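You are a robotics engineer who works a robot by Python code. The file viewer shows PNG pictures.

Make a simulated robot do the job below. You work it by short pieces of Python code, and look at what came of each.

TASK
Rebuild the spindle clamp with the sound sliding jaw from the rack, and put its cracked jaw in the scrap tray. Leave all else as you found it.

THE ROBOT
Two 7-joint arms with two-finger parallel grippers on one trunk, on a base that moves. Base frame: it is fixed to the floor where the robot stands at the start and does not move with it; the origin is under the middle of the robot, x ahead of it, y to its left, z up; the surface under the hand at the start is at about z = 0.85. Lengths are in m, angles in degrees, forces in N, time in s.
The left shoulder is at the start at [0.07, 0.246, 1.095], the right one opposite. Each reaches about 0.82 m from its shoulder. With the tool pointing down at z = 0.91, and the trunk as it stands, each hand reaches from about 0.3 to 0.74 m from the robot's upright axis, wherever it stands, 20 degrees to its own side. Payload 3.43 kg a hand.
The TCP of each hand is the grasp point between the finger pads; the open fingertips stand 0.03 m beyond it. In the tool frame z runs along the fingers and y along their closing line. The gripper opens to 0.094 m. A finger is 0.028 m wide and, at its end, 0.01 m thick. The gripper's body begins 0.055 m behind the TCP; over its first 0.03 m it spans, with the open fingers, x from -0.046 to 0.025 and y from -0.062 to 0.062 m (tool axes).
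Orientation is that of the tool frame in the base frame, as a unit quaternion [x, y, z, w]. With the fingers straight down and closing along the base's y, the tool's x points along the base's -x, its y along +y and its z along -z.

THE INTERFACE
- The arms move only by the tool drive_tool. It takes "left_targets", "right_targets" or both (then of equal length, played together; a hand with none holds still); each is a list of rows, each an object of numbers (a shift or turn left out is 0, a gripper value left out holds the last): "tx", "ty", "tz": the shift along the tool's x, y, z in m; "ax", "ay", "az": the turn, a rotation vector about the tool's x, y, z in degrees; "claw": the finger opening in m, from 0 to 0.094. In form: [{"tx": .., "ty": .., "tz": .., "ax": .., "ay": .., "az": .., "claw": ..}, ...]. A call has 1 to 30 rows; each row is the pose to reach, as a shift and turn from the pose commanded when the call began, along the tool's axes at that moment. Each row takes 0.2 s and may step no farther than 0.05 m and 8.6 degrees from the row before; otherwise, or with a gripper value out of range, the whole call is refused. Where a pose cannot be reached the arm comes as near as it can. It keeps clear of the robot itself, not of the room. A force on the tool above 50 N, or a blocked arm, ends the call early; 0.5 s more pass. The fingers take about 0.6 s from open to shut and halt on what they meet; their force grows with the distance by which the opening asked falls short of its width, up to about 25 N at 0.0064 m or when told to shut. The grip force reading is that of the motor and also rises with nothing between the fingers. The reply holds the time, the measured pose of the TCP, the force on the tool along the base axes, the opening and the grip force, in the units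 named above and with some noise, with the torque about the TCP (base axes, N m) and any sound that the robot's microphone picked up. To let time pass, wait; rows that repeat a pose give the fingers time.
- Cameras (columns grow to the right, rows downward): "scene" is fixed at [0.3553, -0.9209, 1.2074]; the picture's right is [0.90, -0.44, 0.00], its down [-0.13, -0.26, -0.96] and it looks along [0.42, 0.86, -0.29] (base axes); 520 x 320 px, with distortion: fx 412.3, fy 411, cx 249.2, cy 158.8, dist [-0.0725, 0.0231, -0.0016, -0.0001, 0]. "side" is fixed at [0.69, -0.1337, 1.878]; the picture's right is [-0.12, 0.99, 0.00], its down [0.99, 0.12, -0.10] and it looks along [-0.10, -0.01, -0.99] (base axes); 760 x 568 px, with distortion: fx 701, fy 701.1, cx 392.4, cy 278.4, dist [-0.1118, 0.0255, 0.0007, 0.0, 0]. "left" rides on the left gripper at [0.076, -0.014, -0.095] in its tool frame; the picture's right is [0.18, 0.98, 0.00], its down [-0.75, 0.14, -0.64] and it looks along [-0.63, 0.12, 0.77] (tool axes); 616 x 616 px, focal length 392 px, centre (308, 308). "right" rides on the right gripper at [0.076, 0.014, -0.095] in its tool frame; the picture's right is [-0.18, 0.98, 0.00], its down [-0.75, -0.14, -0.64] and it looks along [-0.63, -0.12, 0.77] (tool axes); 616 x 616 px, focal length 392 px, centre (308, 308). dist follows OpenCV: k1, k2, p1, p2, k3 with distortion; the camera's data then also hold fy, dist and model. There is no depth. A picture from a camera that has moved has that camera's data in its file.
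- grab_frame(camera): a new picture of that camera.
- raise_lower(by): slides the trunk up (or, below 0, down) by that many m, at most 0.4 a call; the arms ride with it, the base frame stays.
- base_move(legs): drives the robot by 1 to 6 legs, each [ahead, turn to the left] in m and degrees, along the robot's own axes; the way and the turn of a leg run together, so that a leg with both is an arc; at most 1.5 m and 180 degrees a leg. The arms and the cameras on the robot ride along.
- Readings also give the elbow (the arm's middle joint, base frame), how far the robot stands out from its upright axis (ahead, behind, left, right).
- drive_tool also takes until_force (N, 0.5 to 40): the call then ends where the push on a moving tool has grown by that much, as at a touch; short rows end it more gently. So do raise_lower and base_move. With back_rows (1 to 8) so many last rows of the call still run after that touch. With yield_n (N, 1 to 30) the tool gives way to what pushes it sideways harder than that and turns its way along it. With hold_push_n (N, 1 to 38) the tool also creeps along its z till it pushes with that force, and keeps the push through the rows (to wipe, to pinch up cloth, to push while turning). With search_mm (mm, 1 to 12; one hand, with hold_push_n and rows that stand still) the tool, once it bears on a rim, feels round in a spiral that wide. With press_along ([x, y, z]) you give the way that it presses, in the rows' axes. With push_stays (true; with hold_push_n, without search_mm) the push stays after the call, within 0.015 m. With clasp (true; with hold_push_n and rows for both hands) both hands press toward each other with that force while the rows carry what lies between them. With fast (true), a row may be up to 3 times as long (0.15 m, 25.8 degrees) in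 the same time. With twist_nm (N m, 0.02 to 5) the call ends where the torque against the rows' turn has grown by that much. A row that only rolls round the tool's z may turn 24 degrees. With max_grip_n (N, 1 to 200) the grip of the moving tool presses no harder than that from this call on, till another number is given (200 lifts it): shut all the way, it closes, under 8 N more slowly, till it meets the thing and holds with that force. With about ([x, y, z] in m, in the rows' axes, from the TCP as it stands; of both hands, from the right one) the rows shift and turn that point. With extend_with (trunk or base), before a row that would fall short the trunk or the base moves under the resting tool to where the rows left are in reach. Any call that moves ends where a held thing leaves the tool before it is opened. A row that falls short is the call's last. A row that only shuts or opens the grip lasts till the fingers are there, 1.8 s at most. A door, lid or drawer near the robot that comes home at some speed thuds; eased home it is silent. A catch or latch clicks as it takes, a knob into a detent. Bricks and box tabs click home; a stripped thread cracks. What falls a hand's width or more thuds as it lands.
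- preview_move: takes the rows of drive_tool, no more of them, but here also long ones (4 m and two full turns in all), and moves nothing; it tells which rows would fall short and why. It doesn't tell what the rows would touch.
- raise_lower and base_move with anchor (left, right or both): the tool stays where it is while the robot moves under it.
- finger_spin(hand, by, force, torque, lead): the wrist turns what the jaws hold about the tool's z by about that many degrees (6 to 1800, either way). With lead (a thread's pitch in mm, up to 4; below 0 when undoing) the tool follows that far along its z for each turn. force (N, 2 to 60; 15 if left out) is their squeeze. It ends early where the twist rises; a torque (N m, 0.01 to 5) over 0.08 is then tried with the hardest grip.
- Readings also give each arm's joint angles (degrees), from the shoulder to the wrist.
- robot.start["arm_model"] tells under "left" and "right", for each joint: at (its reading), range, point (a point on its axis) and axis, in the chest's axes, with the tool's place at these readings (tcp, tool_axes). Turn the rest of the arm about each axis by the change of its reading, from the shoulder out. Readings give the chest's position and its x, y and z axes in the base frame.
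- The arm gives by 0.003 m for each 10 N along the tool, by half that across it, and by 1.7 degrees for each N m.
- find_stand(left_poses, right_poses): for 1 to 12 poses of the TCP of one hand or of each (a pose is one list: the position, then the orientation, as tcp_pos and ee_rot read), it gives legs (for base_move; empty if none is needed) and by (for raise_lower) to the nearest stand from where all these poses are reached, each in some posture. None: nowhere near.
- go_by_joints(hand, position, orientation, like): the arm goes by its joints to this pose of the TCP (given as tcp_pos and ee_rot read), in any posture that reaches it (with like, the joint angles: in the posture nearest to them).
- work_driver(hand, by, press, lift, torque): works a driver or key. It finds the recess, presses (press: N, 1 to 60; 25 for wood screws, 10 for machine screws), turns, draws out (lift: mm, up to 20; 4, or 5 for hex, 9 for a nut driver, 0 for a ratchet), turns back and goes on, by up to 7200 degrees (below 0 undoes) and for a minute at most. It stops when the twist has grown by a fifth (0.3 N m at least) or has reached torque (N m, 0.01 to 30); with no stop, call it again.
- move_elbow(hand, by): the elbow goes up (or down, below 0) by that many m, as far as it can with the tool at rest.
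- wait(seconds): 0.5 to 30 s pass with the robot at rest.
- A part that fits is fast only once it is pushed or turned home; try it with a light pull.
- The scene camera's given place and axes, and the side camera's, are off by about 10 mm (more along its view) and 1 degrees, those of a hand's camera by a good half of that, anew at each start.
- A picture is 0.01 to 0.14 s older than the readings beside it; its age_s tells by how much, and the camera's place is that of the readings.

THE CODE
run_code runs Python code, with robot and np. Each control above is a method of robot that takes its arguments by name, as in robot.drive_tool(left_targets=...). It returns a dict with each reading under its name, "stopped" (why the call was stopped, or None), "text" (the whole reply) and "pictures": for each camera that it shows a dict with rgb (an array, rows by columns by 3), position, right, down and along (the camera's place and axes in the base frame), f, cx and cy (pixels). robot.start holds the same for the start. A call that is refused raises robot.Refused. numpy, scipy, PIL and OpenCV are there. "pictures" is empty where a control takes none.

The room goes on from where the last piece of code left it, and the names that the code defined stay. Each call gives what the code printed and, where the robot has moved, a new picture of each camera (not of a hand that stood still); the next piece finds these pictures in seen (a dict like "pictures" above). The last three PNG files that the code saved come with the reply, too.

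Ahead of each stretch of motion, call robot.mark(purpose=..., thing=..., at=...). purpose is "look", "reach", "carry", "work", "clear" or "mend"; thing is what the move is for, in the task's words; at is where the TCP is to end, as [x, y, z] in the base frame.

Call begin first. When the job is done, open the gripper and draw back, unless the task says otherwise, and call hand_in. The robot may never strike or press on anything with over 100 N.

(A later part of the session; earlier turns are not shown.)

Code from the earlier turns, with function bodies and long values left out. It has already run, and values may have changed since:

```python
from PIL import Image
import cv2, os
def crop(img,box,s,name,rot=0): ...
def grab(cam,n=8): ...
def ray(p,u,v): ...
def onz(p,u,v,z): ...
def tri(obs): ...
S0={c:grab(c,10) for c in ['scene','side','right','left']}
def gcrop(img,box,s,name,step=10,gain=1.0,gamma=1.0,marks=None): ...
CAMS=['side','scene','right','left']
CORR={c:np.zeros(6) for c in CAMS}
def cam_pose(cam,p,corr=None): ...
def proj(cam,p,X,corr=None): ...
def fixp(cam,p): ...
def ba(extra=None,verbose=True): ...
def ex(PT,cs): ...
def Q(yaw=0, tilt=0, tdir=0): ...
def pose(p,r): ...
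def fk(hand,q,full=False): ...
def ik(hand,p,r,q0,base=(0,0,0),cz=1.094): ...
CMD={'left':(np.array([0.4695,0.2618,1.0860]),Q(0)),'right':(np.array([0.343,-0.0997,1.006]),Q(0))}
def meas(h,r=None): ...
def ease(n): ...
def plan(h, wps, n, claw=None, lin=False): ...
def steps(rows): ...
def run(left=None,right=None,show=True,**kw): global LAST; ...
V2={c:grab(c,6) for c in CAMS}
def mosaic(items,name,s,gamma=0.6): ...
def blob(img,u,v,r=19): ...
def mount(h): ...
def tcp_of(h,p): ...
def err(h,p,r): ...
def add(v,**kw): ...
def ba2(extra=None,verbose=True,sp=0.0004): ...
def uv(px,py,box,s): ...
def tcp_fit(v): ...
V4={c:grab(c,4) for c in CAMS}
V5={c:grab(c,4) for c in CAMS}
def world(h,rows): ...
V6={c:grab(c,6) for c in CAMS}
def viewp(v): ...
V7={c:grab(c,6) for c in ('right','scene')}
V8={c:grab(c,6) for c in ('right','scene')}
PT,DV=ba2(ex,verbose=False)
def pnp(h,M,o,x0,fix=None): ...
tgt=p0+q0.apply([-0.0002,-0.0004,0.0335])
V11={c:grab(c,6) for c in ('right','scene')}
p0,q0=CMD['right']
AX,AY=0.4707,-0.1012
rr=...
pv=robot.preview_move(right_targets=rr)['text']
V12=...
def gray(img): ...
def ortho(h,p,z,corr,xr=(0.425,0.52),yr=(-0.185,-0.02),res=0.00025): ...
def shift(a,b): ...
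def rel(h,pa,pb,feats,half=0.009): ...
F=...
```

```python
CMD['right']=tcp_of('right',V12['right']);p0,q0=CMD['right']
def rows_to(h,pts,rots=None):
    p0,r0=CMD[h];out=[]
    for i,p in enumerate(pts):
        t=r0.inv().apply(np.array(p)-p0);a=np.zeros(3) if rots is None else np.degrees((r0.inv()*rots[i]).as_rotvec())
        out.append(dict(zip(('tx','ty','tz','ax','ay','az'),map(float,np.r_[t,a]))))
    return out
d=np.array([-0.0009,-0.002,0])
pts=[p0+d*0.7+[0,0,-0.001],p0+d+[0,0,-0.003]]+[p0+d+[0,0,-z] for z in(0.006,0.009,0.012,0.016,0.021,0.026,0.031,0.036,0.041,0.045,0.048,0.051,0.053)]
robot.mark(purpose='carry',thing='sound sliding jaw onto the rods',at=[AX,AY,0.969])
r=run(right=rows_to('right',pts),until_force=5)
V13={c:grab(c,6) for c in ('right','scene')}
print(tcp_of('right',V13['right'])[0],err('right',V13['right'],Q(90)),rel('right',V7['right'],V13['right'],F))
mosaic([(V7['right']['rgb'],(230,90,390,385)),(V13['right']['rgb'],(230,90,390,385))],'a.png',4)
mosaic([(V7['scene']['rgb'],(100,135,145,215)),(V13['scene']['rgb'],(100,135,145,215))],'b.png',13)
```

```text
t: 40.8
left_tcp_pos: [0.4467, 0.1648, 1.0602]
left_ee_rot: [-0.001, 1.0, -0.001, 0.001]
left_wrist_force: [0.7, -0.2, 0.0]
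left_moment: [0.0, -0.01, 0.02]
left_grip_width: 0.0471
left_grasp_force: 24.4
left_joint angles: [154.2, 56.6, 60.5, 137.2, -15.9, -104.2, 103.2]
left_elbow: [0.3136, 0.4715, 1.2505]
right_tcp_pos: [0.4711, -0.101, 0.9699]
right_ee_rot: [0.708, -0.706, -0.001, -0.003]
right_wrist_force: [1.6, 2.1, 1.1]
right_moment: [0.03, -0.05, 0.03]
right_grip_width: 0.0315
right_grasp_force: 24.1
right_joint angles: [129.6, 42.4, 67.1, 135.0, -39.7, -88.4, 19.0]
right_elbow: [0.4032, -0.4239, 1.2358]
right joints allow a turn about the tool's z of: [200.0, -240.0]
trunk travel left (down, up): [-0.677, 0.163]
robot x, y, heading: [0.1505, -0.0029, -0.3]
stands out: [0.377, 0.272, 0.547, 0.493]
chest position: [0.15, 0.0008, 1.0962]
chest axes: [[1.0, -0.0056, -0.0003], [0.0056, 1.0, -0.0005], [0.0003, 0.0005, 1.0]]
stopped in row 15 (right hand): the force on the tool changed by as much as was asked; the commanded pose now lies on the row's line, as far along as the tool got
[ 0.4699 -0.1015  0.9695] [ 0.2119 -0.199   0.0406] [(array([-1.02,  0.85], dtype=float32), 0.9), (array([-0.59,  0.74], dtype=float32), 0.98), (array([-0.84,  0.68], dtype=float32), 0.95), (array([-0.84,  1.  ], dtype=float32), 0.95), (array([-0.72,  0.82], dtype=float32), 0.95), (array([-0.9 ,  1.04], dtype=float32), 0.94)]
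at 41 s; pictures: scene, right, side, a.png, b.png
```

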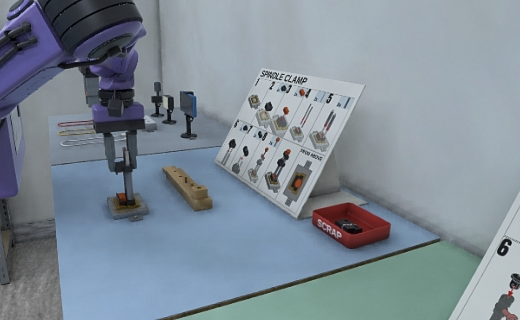

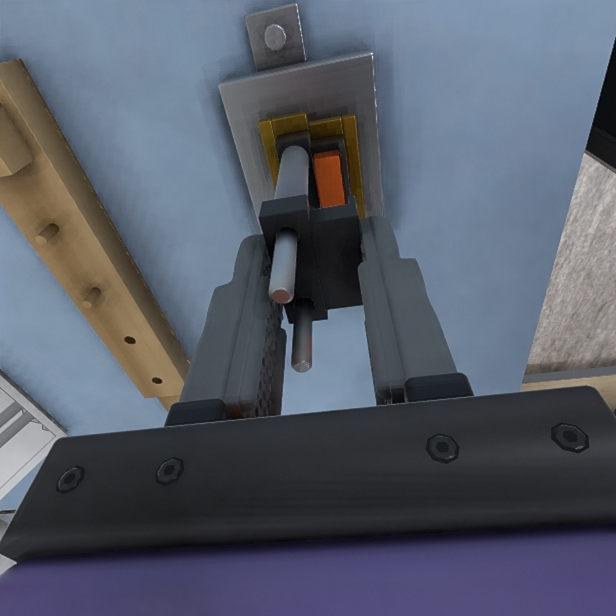

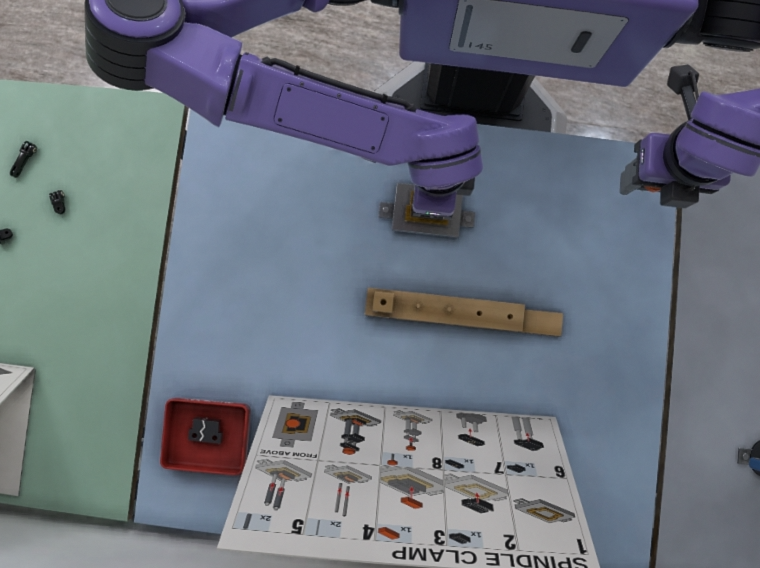

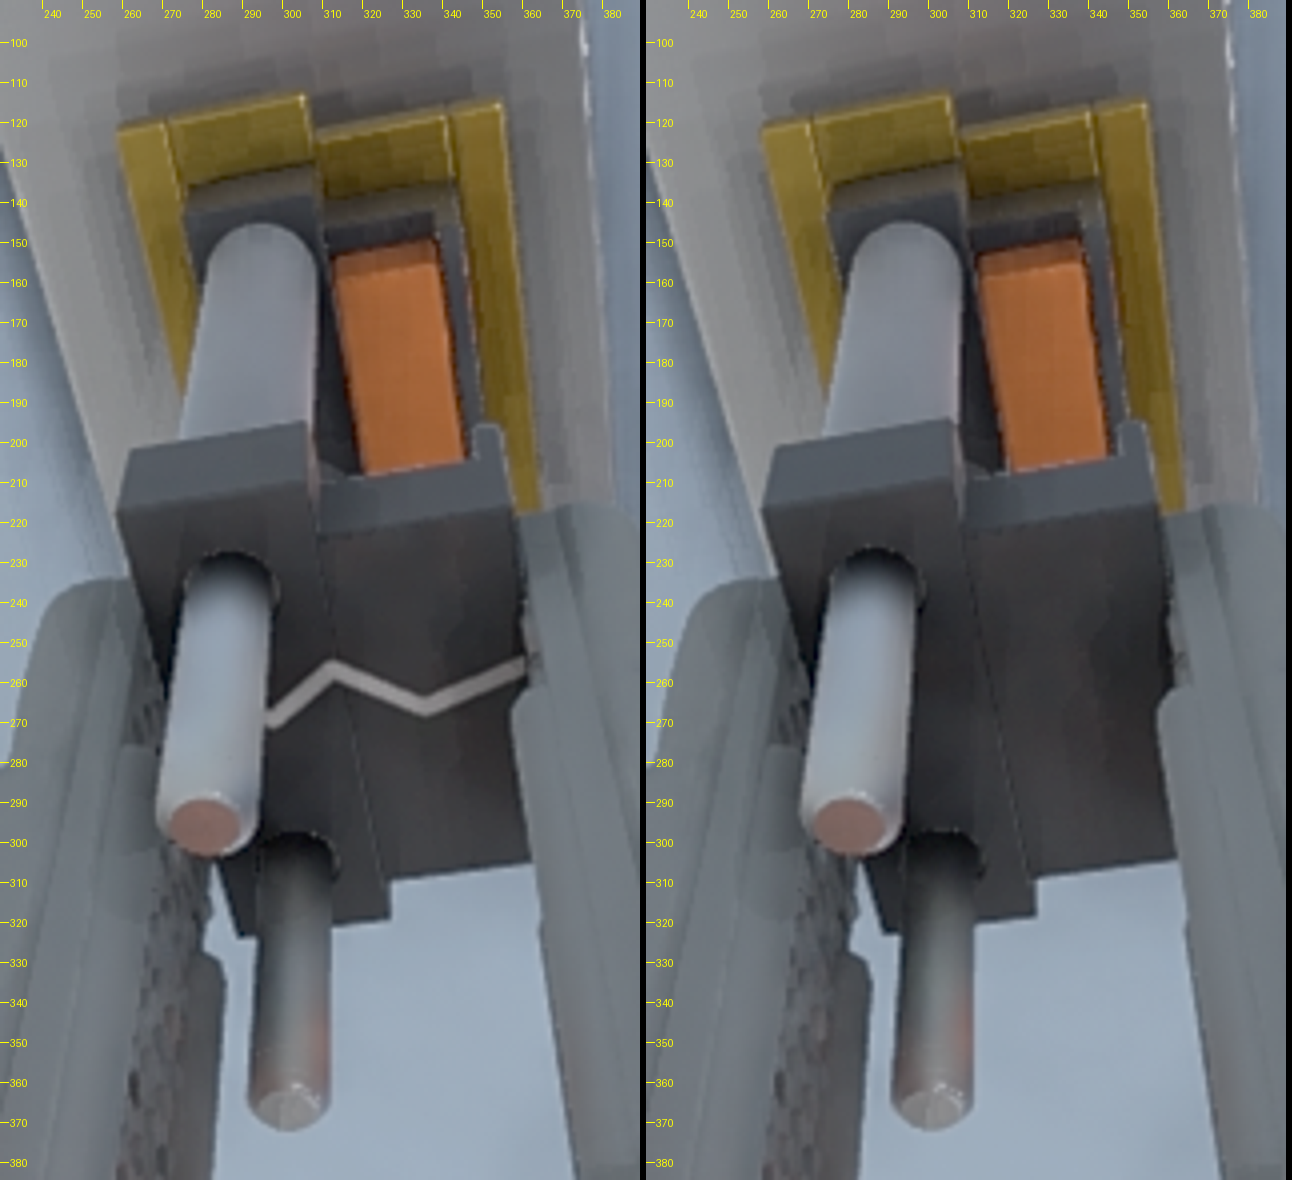

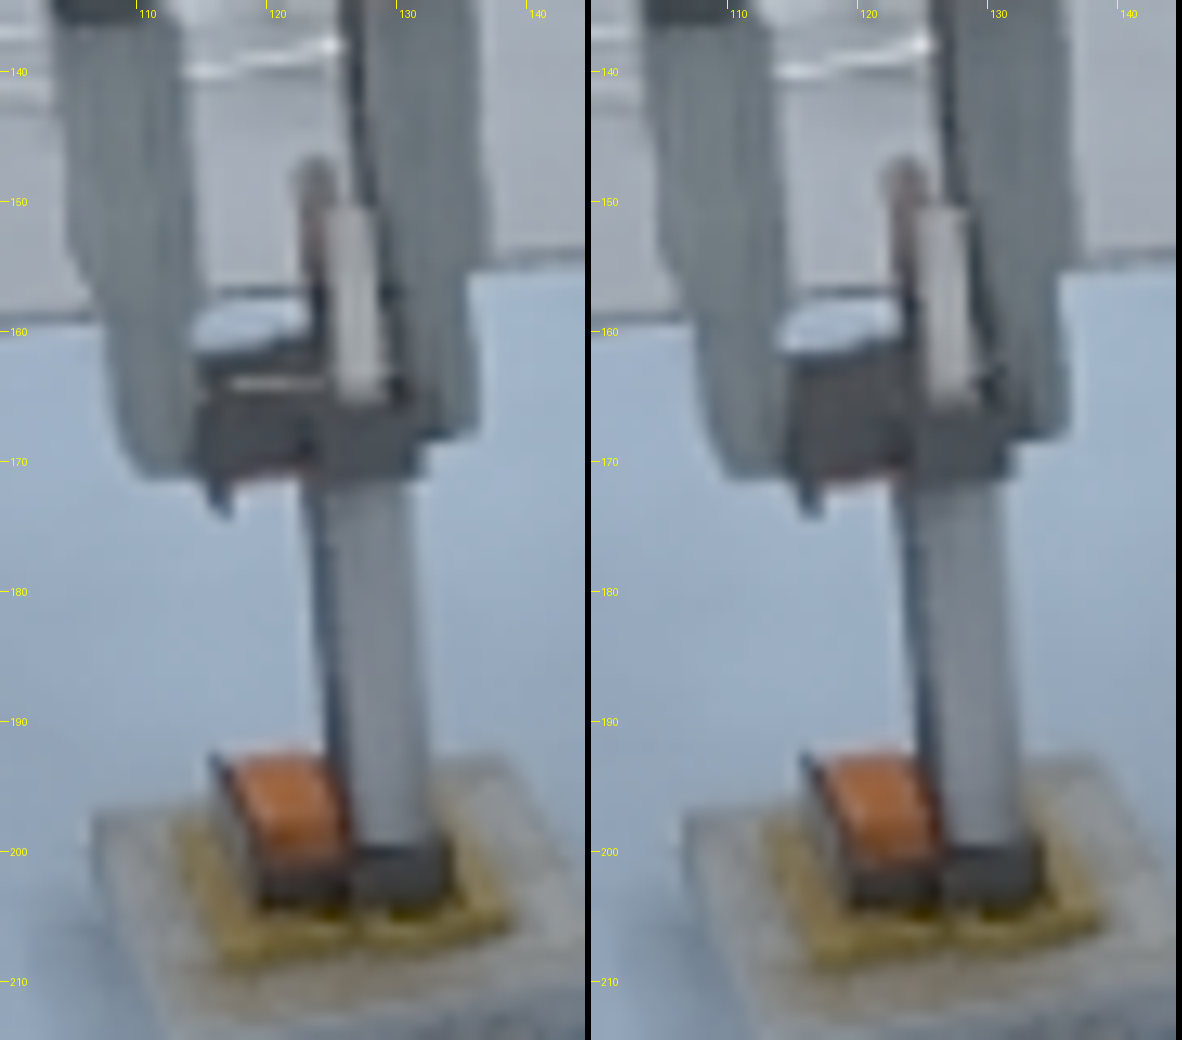

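```python
CMD['right']=tcp_of('right',V13['right']);CMD['left']=tcp_of('left',grab('left',1));p0,q0=CMD['right']
Z=dict(tx=0,ty=0,tz=0,ax=0,ay=0,az=0)
rr=plan('right',[(p0+[0,0,0.04],Q(90)),((0.471,-0.135,1.05),Q(90)),((0.4745,-0.274,1.095),Q(90))],13,claw=lambda u:0.05+0.044*min(1,max(0,(u-.25)/.6)))
BX,BY=0.4780,-0.1015
ll=plan('left',[((0.472,-0.03,1.06),Q(0)),((BX,BY+0.008,1.052),Q(0)),((BX,BY,1.035),Q(0)),((BX,BY,1.0085),Q(0))],15)
rr=[dict(Z,claw=0.05)]*2+rr+[rr[-1]]*6;ll=[Z]*6+ll
print(np.c_[world('left',ll),world('right',rr)]);print(steps(ll),steps(rr))
pv=robot.preview_move(left_targets=ll,right_targets=rr)['text'];print(pv)
if pv.startswith('every'):
    robot.mark(purpose='carry',thing='bridge with the spindle back onto the rods (right hand lets go and clears)',at=[BX,BY,1.0085])
    r=run(ll,rr)
    V14={c:grab(c,6) for c in ('left','right','scene')}
    FL=[PT['pl_nr'],PT['pl_nl'],PT['bolt_r'],PT['bolt_l'],PT['pl_fr'],np.array([0.4485,-0.1255,0.863]),np.array([0.4485,-0.076,0.863])]
    for nm,V in(('4',V4),('5',V5),('14',V14)):
        print(nm,tcp_of('left',V['left'])[0],err('left',V['left'],Q(0)),rel('left',V4['left'],V['left'],FL))
    mosaic([(V5['left']['rgb'],(245,140,415,370)),(V14['left']['rgb'],(245,140,415,370))],'a.png',4.2)
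    mosaic([(V5['right']['rgb'],(305,260,385,400)),(V14['right']['rgb'],(305,260,385,400))],'b.png',7)
```

```text
[[ 0.4472  0.1668  1.0595  0.4699 -0.1015  0.9695]
 [ 0.4472  0.1668  1.0595  0.4699 -0.1015  0.9695]
 [ 0.4472  0.1668  1.0595  0.4699 -0.1015  0.9736]
 [ 0.4472  0.1668  1.0595  0.4699 -0.1015  0.985 ]
 [ 0.4472  0.1668  1.0595  0.4699 -0.1015  1.0015]
 [ 0.4472  0.1668  1.0595  0.47   -0.1047  1.0208]
 [ 0.4477  0.1631  1.0595  0.4706 -0.123   1.0413]
 [ 0.4493  0.1527  1.0596  0.4713 -0.1446  1.056 ]
 [ 0.4517  0.1362  1.0597  0.4719 -0.1675  1.0686]
 [ 0.4547  0.1146  1.0598  0.4726 -0.1919  1.0794]
 [ 0.4581  0.0888  1.0599  0.4732 -0.2163  1.0874]
 [ 0.4617  0.0601  1.06    0.4737 -0.2388  1.0922]
 [ 0.4654  0.0295  1.06    0.4741 -0.2573  1.0944]
 [ 0.4689 -0.0016  1.06    0.4744 -0.2696  1.095 ]
 [ 0.4722 -0.0322  1.06    0.4745 -0.274   1.095 ]
 [ 0.4757 -0.0642  1.0582  0.4745 -0.274   1.095 ]
 [ 0.4779 -0.0889  1.0537  0.4745 -0.274   1.095 ]
 [ 0.478  -0.1009  1.0394  0.4745 -0.274   1.095 ]
 [ 0.478  -0.1015  1.023   0.4745 -0.274   1.095 ]
 [ 0.478  -0.1015  1.0123  0.4745 -0.274   1.095 ]
 [ 0.478  -0.1015  1.0085  0.4745 -0.274   1.095 ]]
(np.float64(0.0322), np.float64(0.02)) (np.float64(0.0275), np.float64(0.12))
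every row is in reach
t: 45.7
left_tcp_pos: [0.4772, -0.1045, 1.0095]
left_ee_rot: [-0.001, 1.0, -0.001, 0.001]
left_wrist_force: [0.1, 0.0, 0.8]
left_moment: [-0.02, 0.05, 0.02]
left_grip_width: 0.0471
left_grasp_force: 24.5
left_joint angles: [137.2, -0.9, 70.8, 100.6, -20.2, -81.0, 107.3]
left_elbow: [0.4234, 0.2115, 1.3018]
right_tcp_pos: [0.4734, -0.2731, 1.0929]
right_ee_rot: [-0.706, 0.708, 0.0, -0.001]
right_wrist_force: [-0.1, 0.3, -0.4]
right_moment: [-0.01, 0.01, 0.01]
right_grip_width: 0.0938
right_grasp_force: 0.1
right_joint angles: [154.9, 75.3, 59.7, 130.6, -7.8, -133.1, 14.4]
right_elbow: [0.2719, -0.5216, 1.1811]
left joints allow a turn about the tool's z of: [340.0, -100.0]
right joints allow a turn about the tool's z of: [160.0, -200.0]
trunk travel left (down, up): [-0.677, 0.163]
robot x, y, heading: [0.1505, -0.0029, -0.3]
stands out: [0.388, 0.272, 0.309, 0.592]
chest position: [0.1484, 0.0003, 1.0972]
chest axes: [[1.0, -0.0056, 0.0], [0.0056, 1.0, 0.0002], [0.0, -0.0002, 1.0]]
4 [ 0.4779 -0.1015  0.9942] [ 0.1503  0.0031 -0.0596] [(array([0., 0.], dtype=float32), 1.0), (array([-0., -0.], dtype=float32), 1.0), (array([-0.,  0.], dtype=float32), 1.0), (array([ 0., -0.], dtype=float32), 1.0), (array([-0.,  0.], dtype=float32), 1.0), (array([0., 0.], dtype=float32), 1.0), (array([-0., -0.], dtype=float32), 1.0)]
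5 [ 0.4782 -0.1017  1.0071] [0.133  0.0951 0.07  ] [(array([ 1.32, -0.49], dtype=float32), 0.95), (array([ 1.1 , -0.08], dtype=float32), 0.87), (array([ 1.63, -0.38], dtype=float32), 0.94), (array([1.23, 0.19], dtype=float32), 0.92), (array([ 1.71, -0.5 ], dtype=float32), 0.97), (array([ 1.27, -0.31], dtype=float32), 0.89), (array([1.25, 0.03], dtype=float32), 0.91)]
14 [ 0.4751 -0.1036  1.0088] [-0.0913  0.0648 -0.0489] [(array([-0.71, -0.28], dtype=float32), 0.96), (array([-0.74, -0.53], dtype=float32), 0.94), (array([-0.81, -0.25], dtype=float32), 0.95), (array([-0.92, -0.39], dtype=float32), 0.93), (array([-0.82, -0.51], dtype=float32), 0.98), (array([-0.76, -0.33], dtype=float32), 0.92), (array([-0.73, -0.34], dtype=float32), 0.93)]
at 46 s; pictures: scene, right, left, side, a.png, b.png
```

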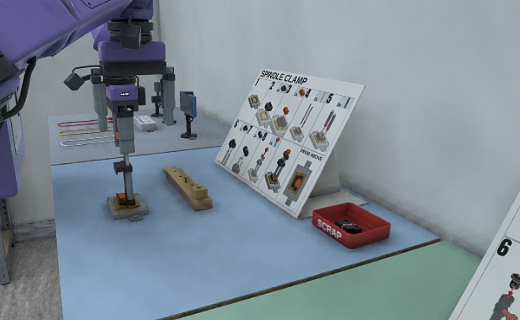

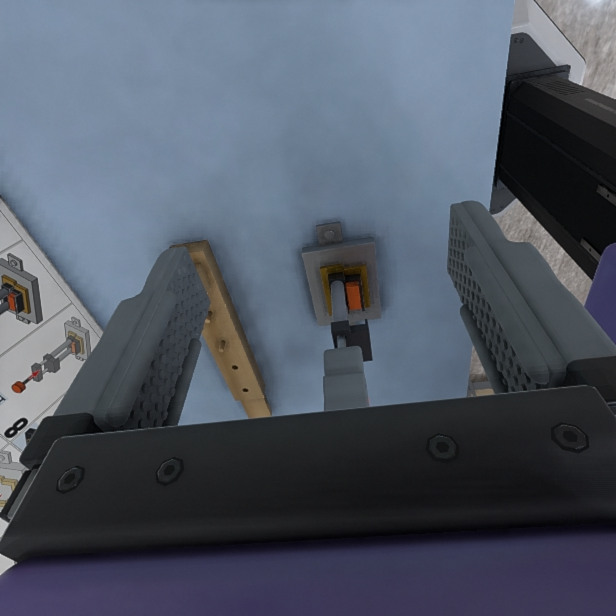

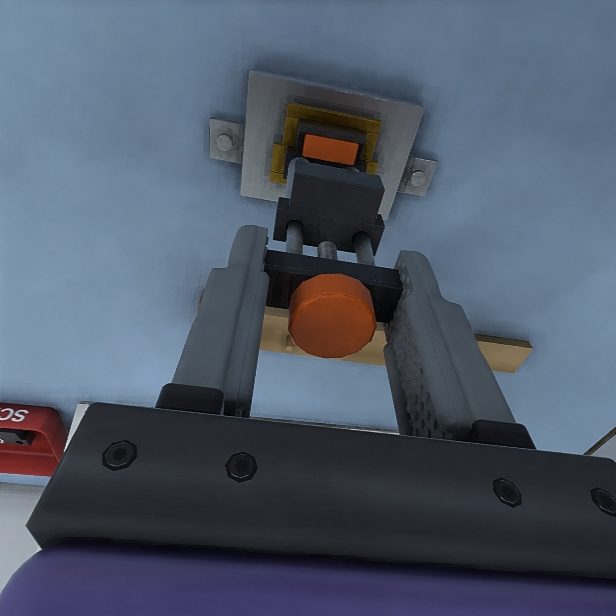

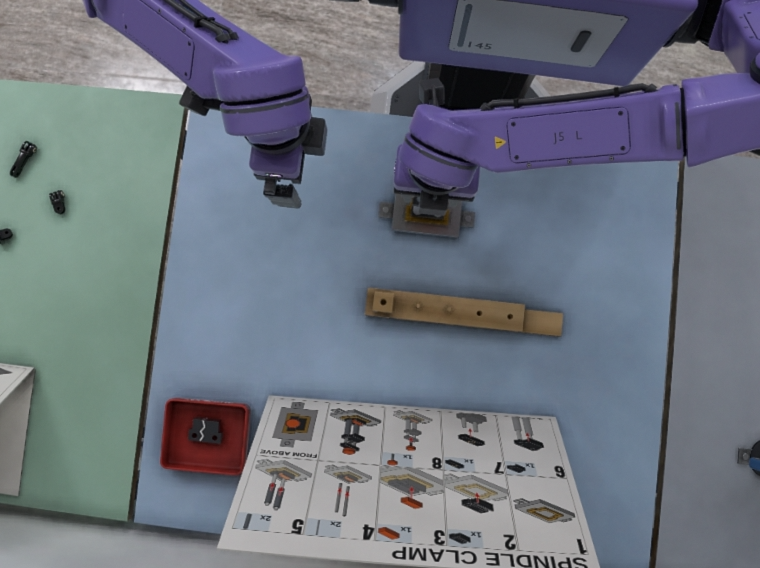

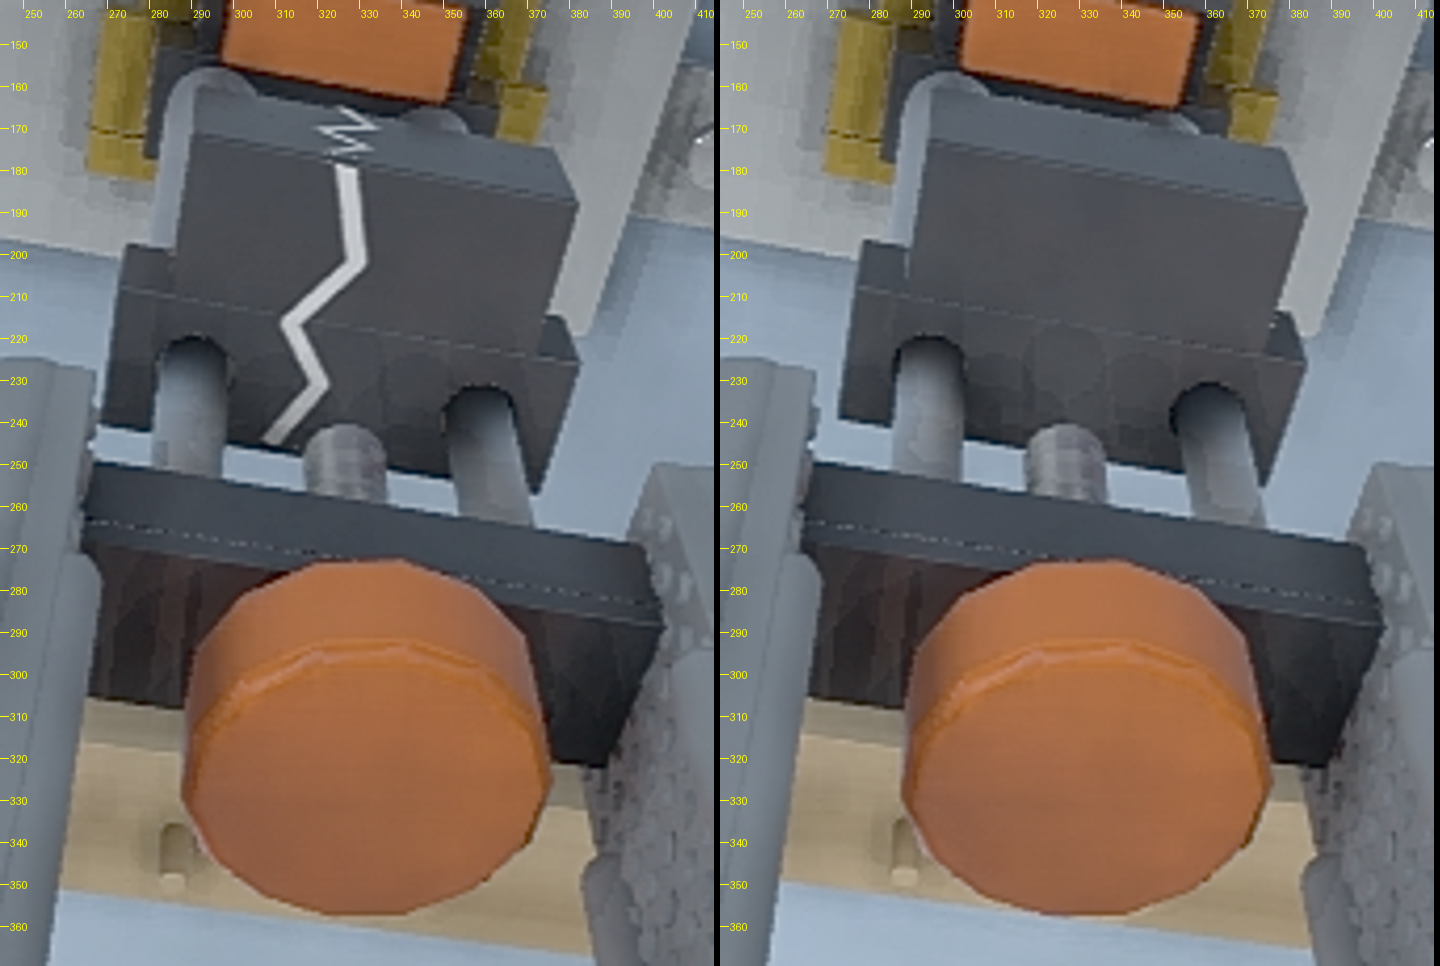

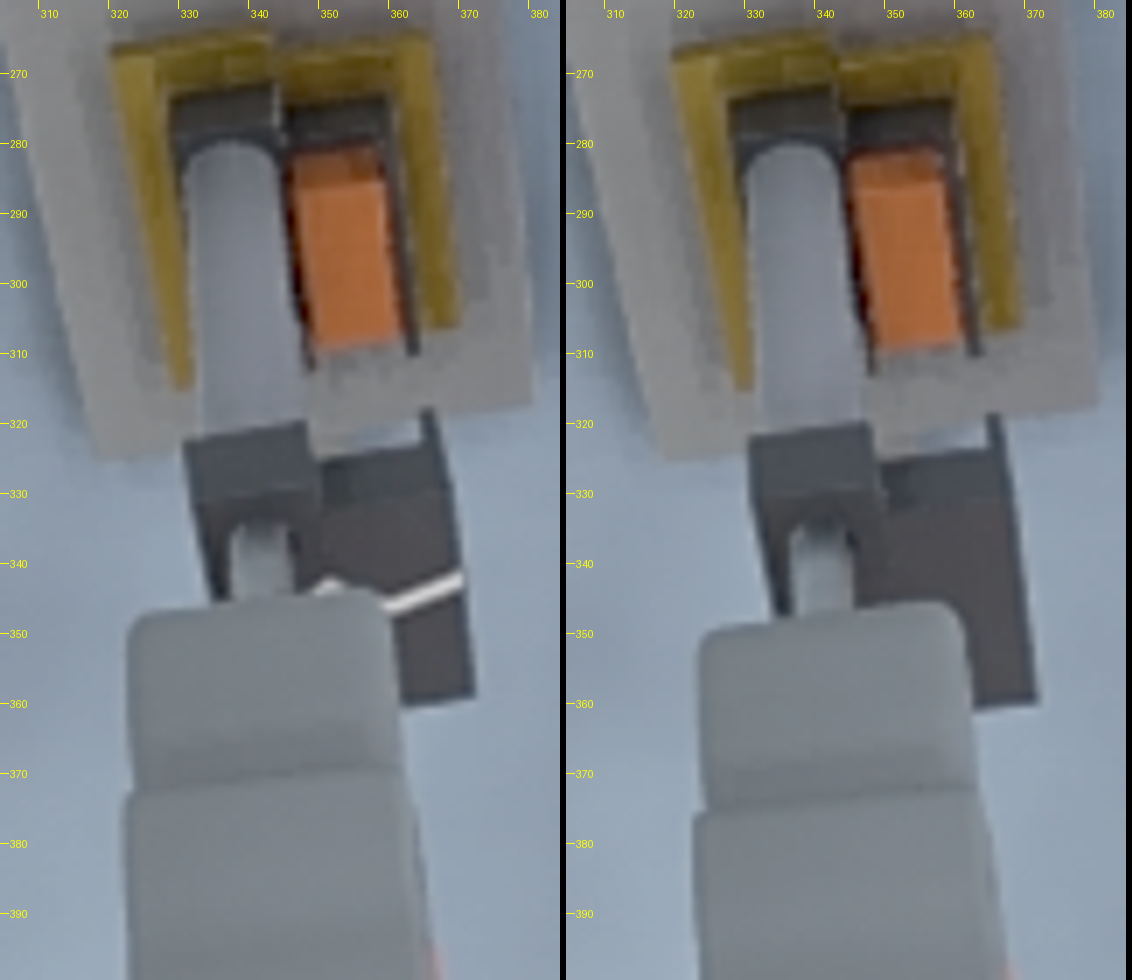

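```python
CMD['left']=tcp_of('left',V14['left']);p0,q0=CMD['left']
d=np.array([0.0019,0.0017,0])
pts=[p0+d*0.7+[0,0,-0.0005],p0+d+[0,0,-0.002]]+[p0+d+[0,0,-z] for z in np.arange(0.004,0.0211,0.0017)]
robot.mark(purpose='work',thing='bridge with the spindle, pushed home on the rods',at=[0.4779,-0.1015,0.994])
r=run(rows_to('left',pts),until_force=14)
V15={c:grab(c,6) for c in ('left','right','scene')}
print(tcp_of('left',V15['left'])[0],err('left',V15['left'],Q(0)),rel('left',V4['left'],V15['left'],FL))
mosaic([(V4['left']['rgb'],(245,140,415,370)),(V15['left']['rgb'],(245,140,415,370))],'a.png',4.2)
mosaic([(V4['scene']['rgb'],(100,130,145,215)),(V15['scene']['rgb'],(100,130,145,215))],'b.png',12)
```

```text
t: 49.0
left_tcp_pos: [0.479, -0.1012, 0.9953]
left_ee_rot: [-0.001, 1.0, 0.0, 0.001]
left_wrist_force: [0.4, -1.4, 0.0]
left_moment: [0.08, 0.02, -0.01]
left_grip_width: 0.0471
left_grasp_force: 25.1
left_joint angles: [135.9, -1.1, 69.7, 101.5, -22.4, -79.0, 107.0]
left_elbow: [0.4271, 0.2082, 1.298]
right_tcp_pos: [0.4733, -0.2736, 1.0929]
right_ee_rot: [-0.706, 0.708, 0.0, -0.001]
right_wrist_force: [-0.8, -0.5, -0.4]
right_moment: [0.02, 0.01, -0.03]
right_grip_width: 0.0938
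right_grasp_force: 0.0
right_joint angles: [155.0, 75.3, 59.7, 130.5, -7.7, -133.2, 14.5]
right_elbow: [0.2719, -0.5216, 1.1811]
left joints allow a turn about the tool's z of: [340.0, -100.0]
trunk travel left (down, up): [-0.678, 0.162]
robot x, y, heading: [0.1505, -0.0029, -0.3]
stands out: [0.388, 0.272, 0.309, 0.592]
chest position: [0.1482, -0.0001, 1.097]
chest axes: [[1.0, -0.0057, 0.0002], [0.0057, 1.0, 0.0006], [-0.0002, -0.0006, 1.0]]
heard: snap
stopped in row 13 (left hand): the force on the tool changed by as much as was asked; the commanded pose now lies on the row's line, as far along as the tool got
[ 0.4783 -0.1006  0.9941] [0.0818 0.0574 0.0837] [(array([0.26, 0.78], dtype=float32), 0.99), (array([-0.15,  0.7 ], dtype=float32), 0.93), (array([0.27, 0.9 ], dtype=float32), 0.96), (array([-0.06,  0.84], dtype=float32), 0.95), (array([0.22, 0.87], dtype=float32), 0.97), (array([0.14, 0.81], dtype=float32), 0.93), (array([0.1 , 0.91], dtype=float32), 0.93)]
at 49 s; pictures: scene, left, side, a.png, b.png
```

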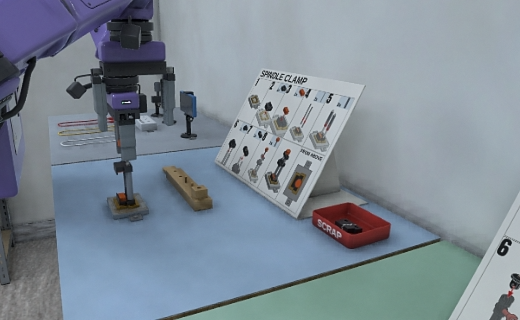

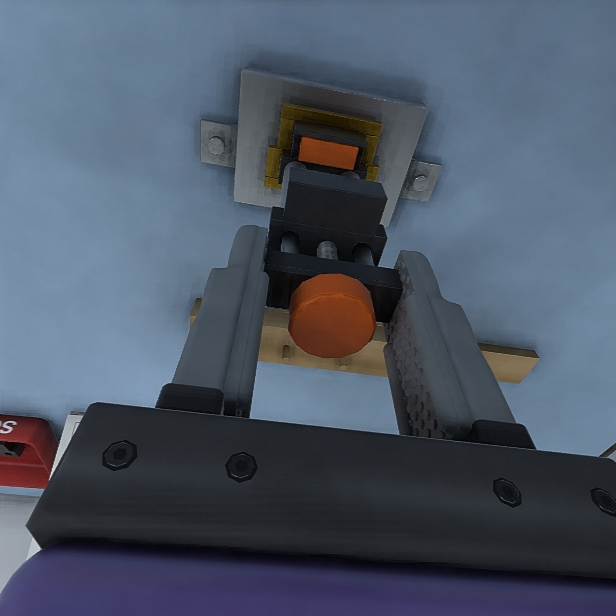

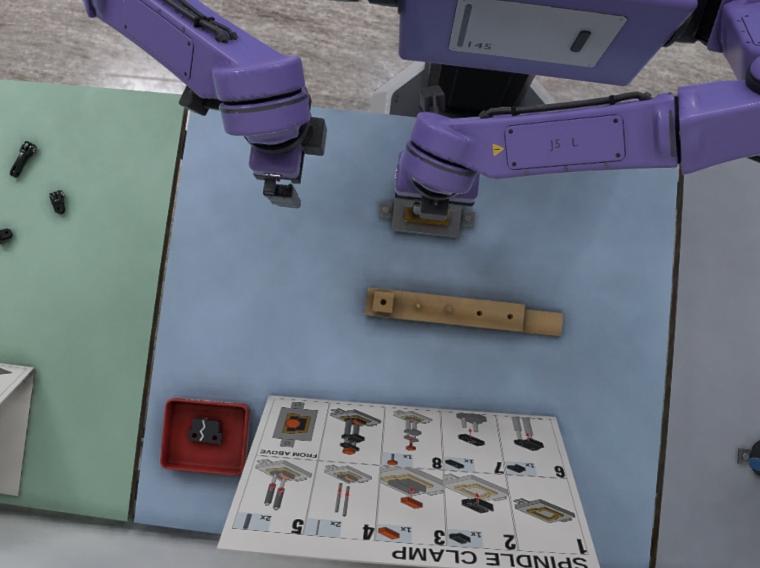

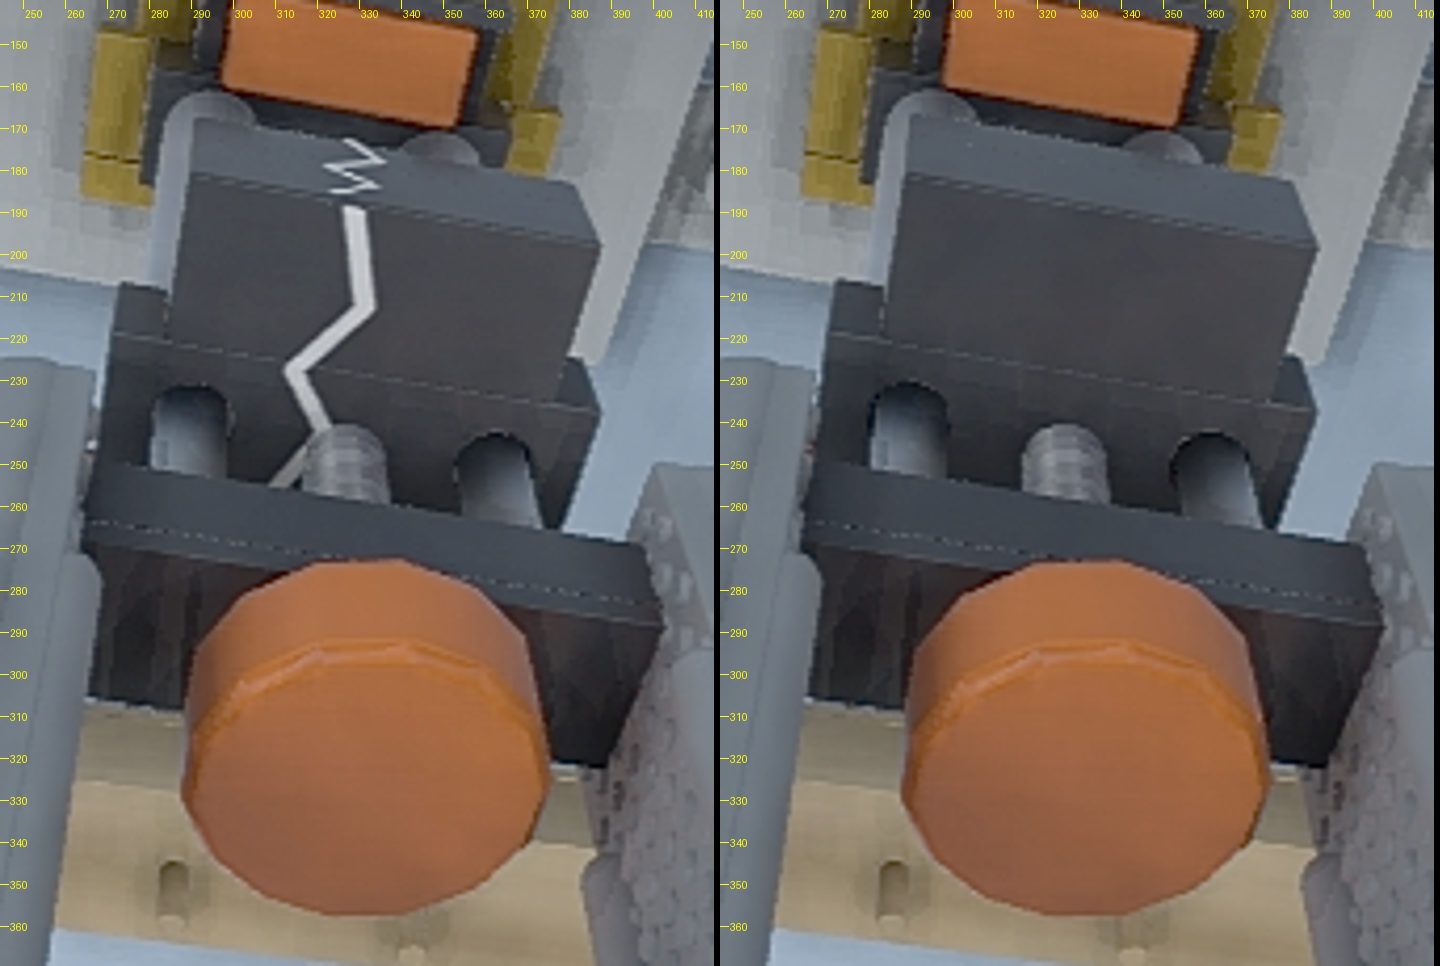

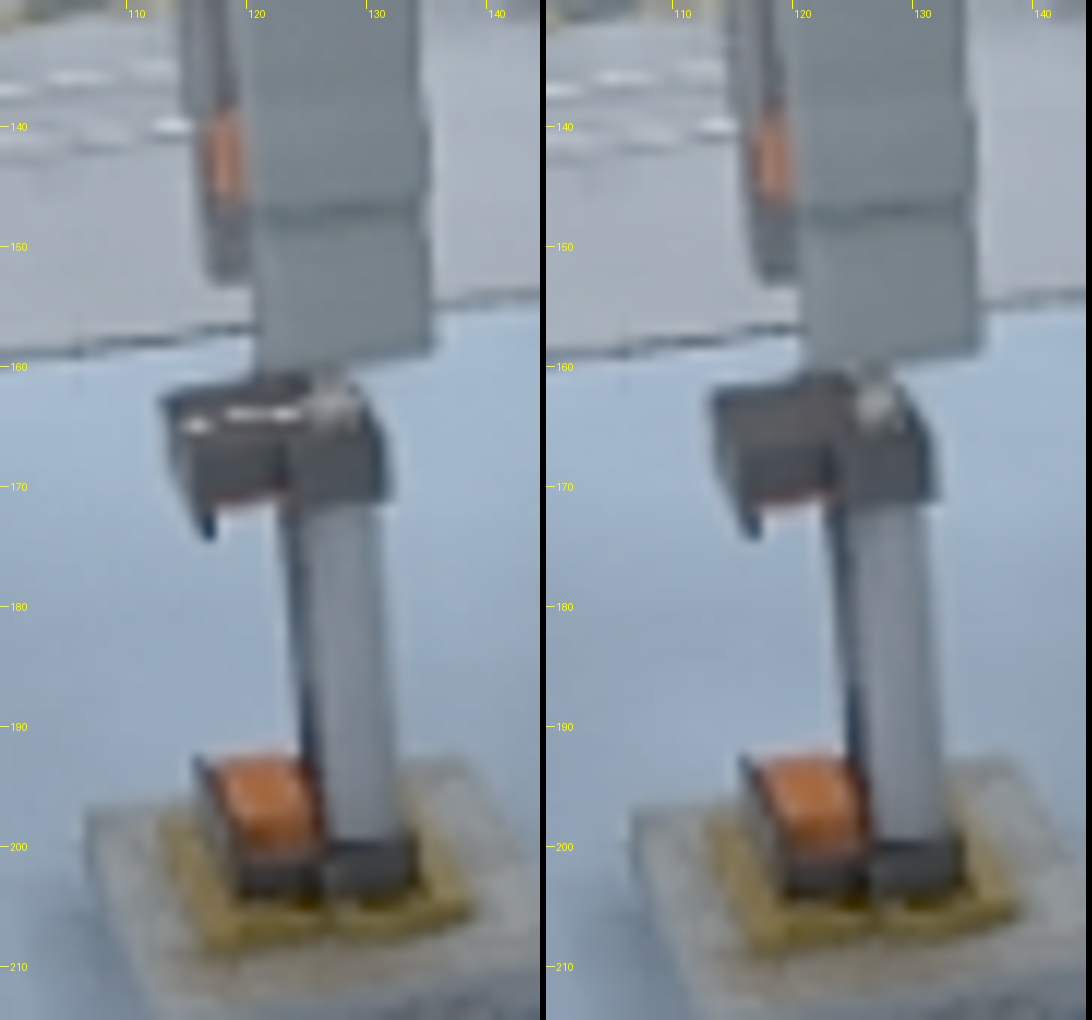

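```python
CMD['left']=tcp_of('left',V15['left']);p0,q0=CMD['left']
ll=plan('left',[(p0+[0,0,0.042],Q(0)),((0.455,-0.08,1.06),Q(0)),((0.41,-0.02,1.075),Q(0))],10,claw=lambda u:0.068+0.026*min(1,u*1.5))
ll=[dict(Z,claw=0.068)]*2+ll
pv=robot.preview_move(left_targets=ll)['text'];print(pv)
if pv.startswith('every'):
    robot.mark(purpose='clear',thing='rebuilt spindle clamp',at=[0.41,-0.02,1.075])
    r=run(ll)
    V16={c:grab(c,8) for c in CAMS}
    mosaic([(S0['scene']['rgb'],(100,130,155,225)),(V16['scene']['rgb'],(100,130,155,225))],'a.png',11)
    mosaic([(V2['right']['rgb'],(295,215,395,415)),(V16['right']['rgb'],(295,215,395,415))],'b.png',6)
    mosaic([(S0['side']['rgb'],(140,160,600,500)),(V16['side']['rgb'],(140,160,600,500))],'c.png',1.7,gamma=0.8)
```

```text
every row is in reach
t: 52.1
left_tcp_pos: [0.4117, -0.0217, 1.0779]
left_ee_rot: [-0.001, 1.0, -0.001, 0.002]
left_wrist_force: [0.2, 1.0, -0.3]
left_moment: [0.0, 0.01, 0.01]
left_grip_width: 0.093
left_grasp_force: 0.1
left_joint angles: [149.4, 17.4, 76.2, 119.2, -10.2, -86.9, 111.6]
left_elbow: [0.3738, 0.3038, 1.3407]
right_tcp_pos: [0.4734, -0.273, 1.0929]
right_ee_rot: [-0.706, 0.708, 0.0, -0.001]
right_wrist_force: [0.4, 0.1, -0.7]
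right_moment: [-0.01, 0.01, 0.0]
right_grip_width: 0.0938
right_grasp_force: 0.0
right_joint angles: [154.8, 75.4, 59.7, 130.7, -8.0, -133.0, 14.4]
right_elbow: [0.2722, -0.5226, 1.1814]
left joints allow a turn about the tool's z of: [360.0, -80.0]
trunk travel left (down, up): [-0.678, 0.162]
robot x, y, heading: [0.1505, -0.0029, -0.3]
stands out: [0.388, 0.272, 0.37, 0.592]
chest position: [0.1478, 0.0001, 1.0984]
chest axes: [[1.0, -0.0056, 0.0], [0.0056, 1.0, 0.0001], [0.0, -0.0001, 1.0]]
at 52 s; pictures: scene, left, side, a.png, b.png, c.png
```

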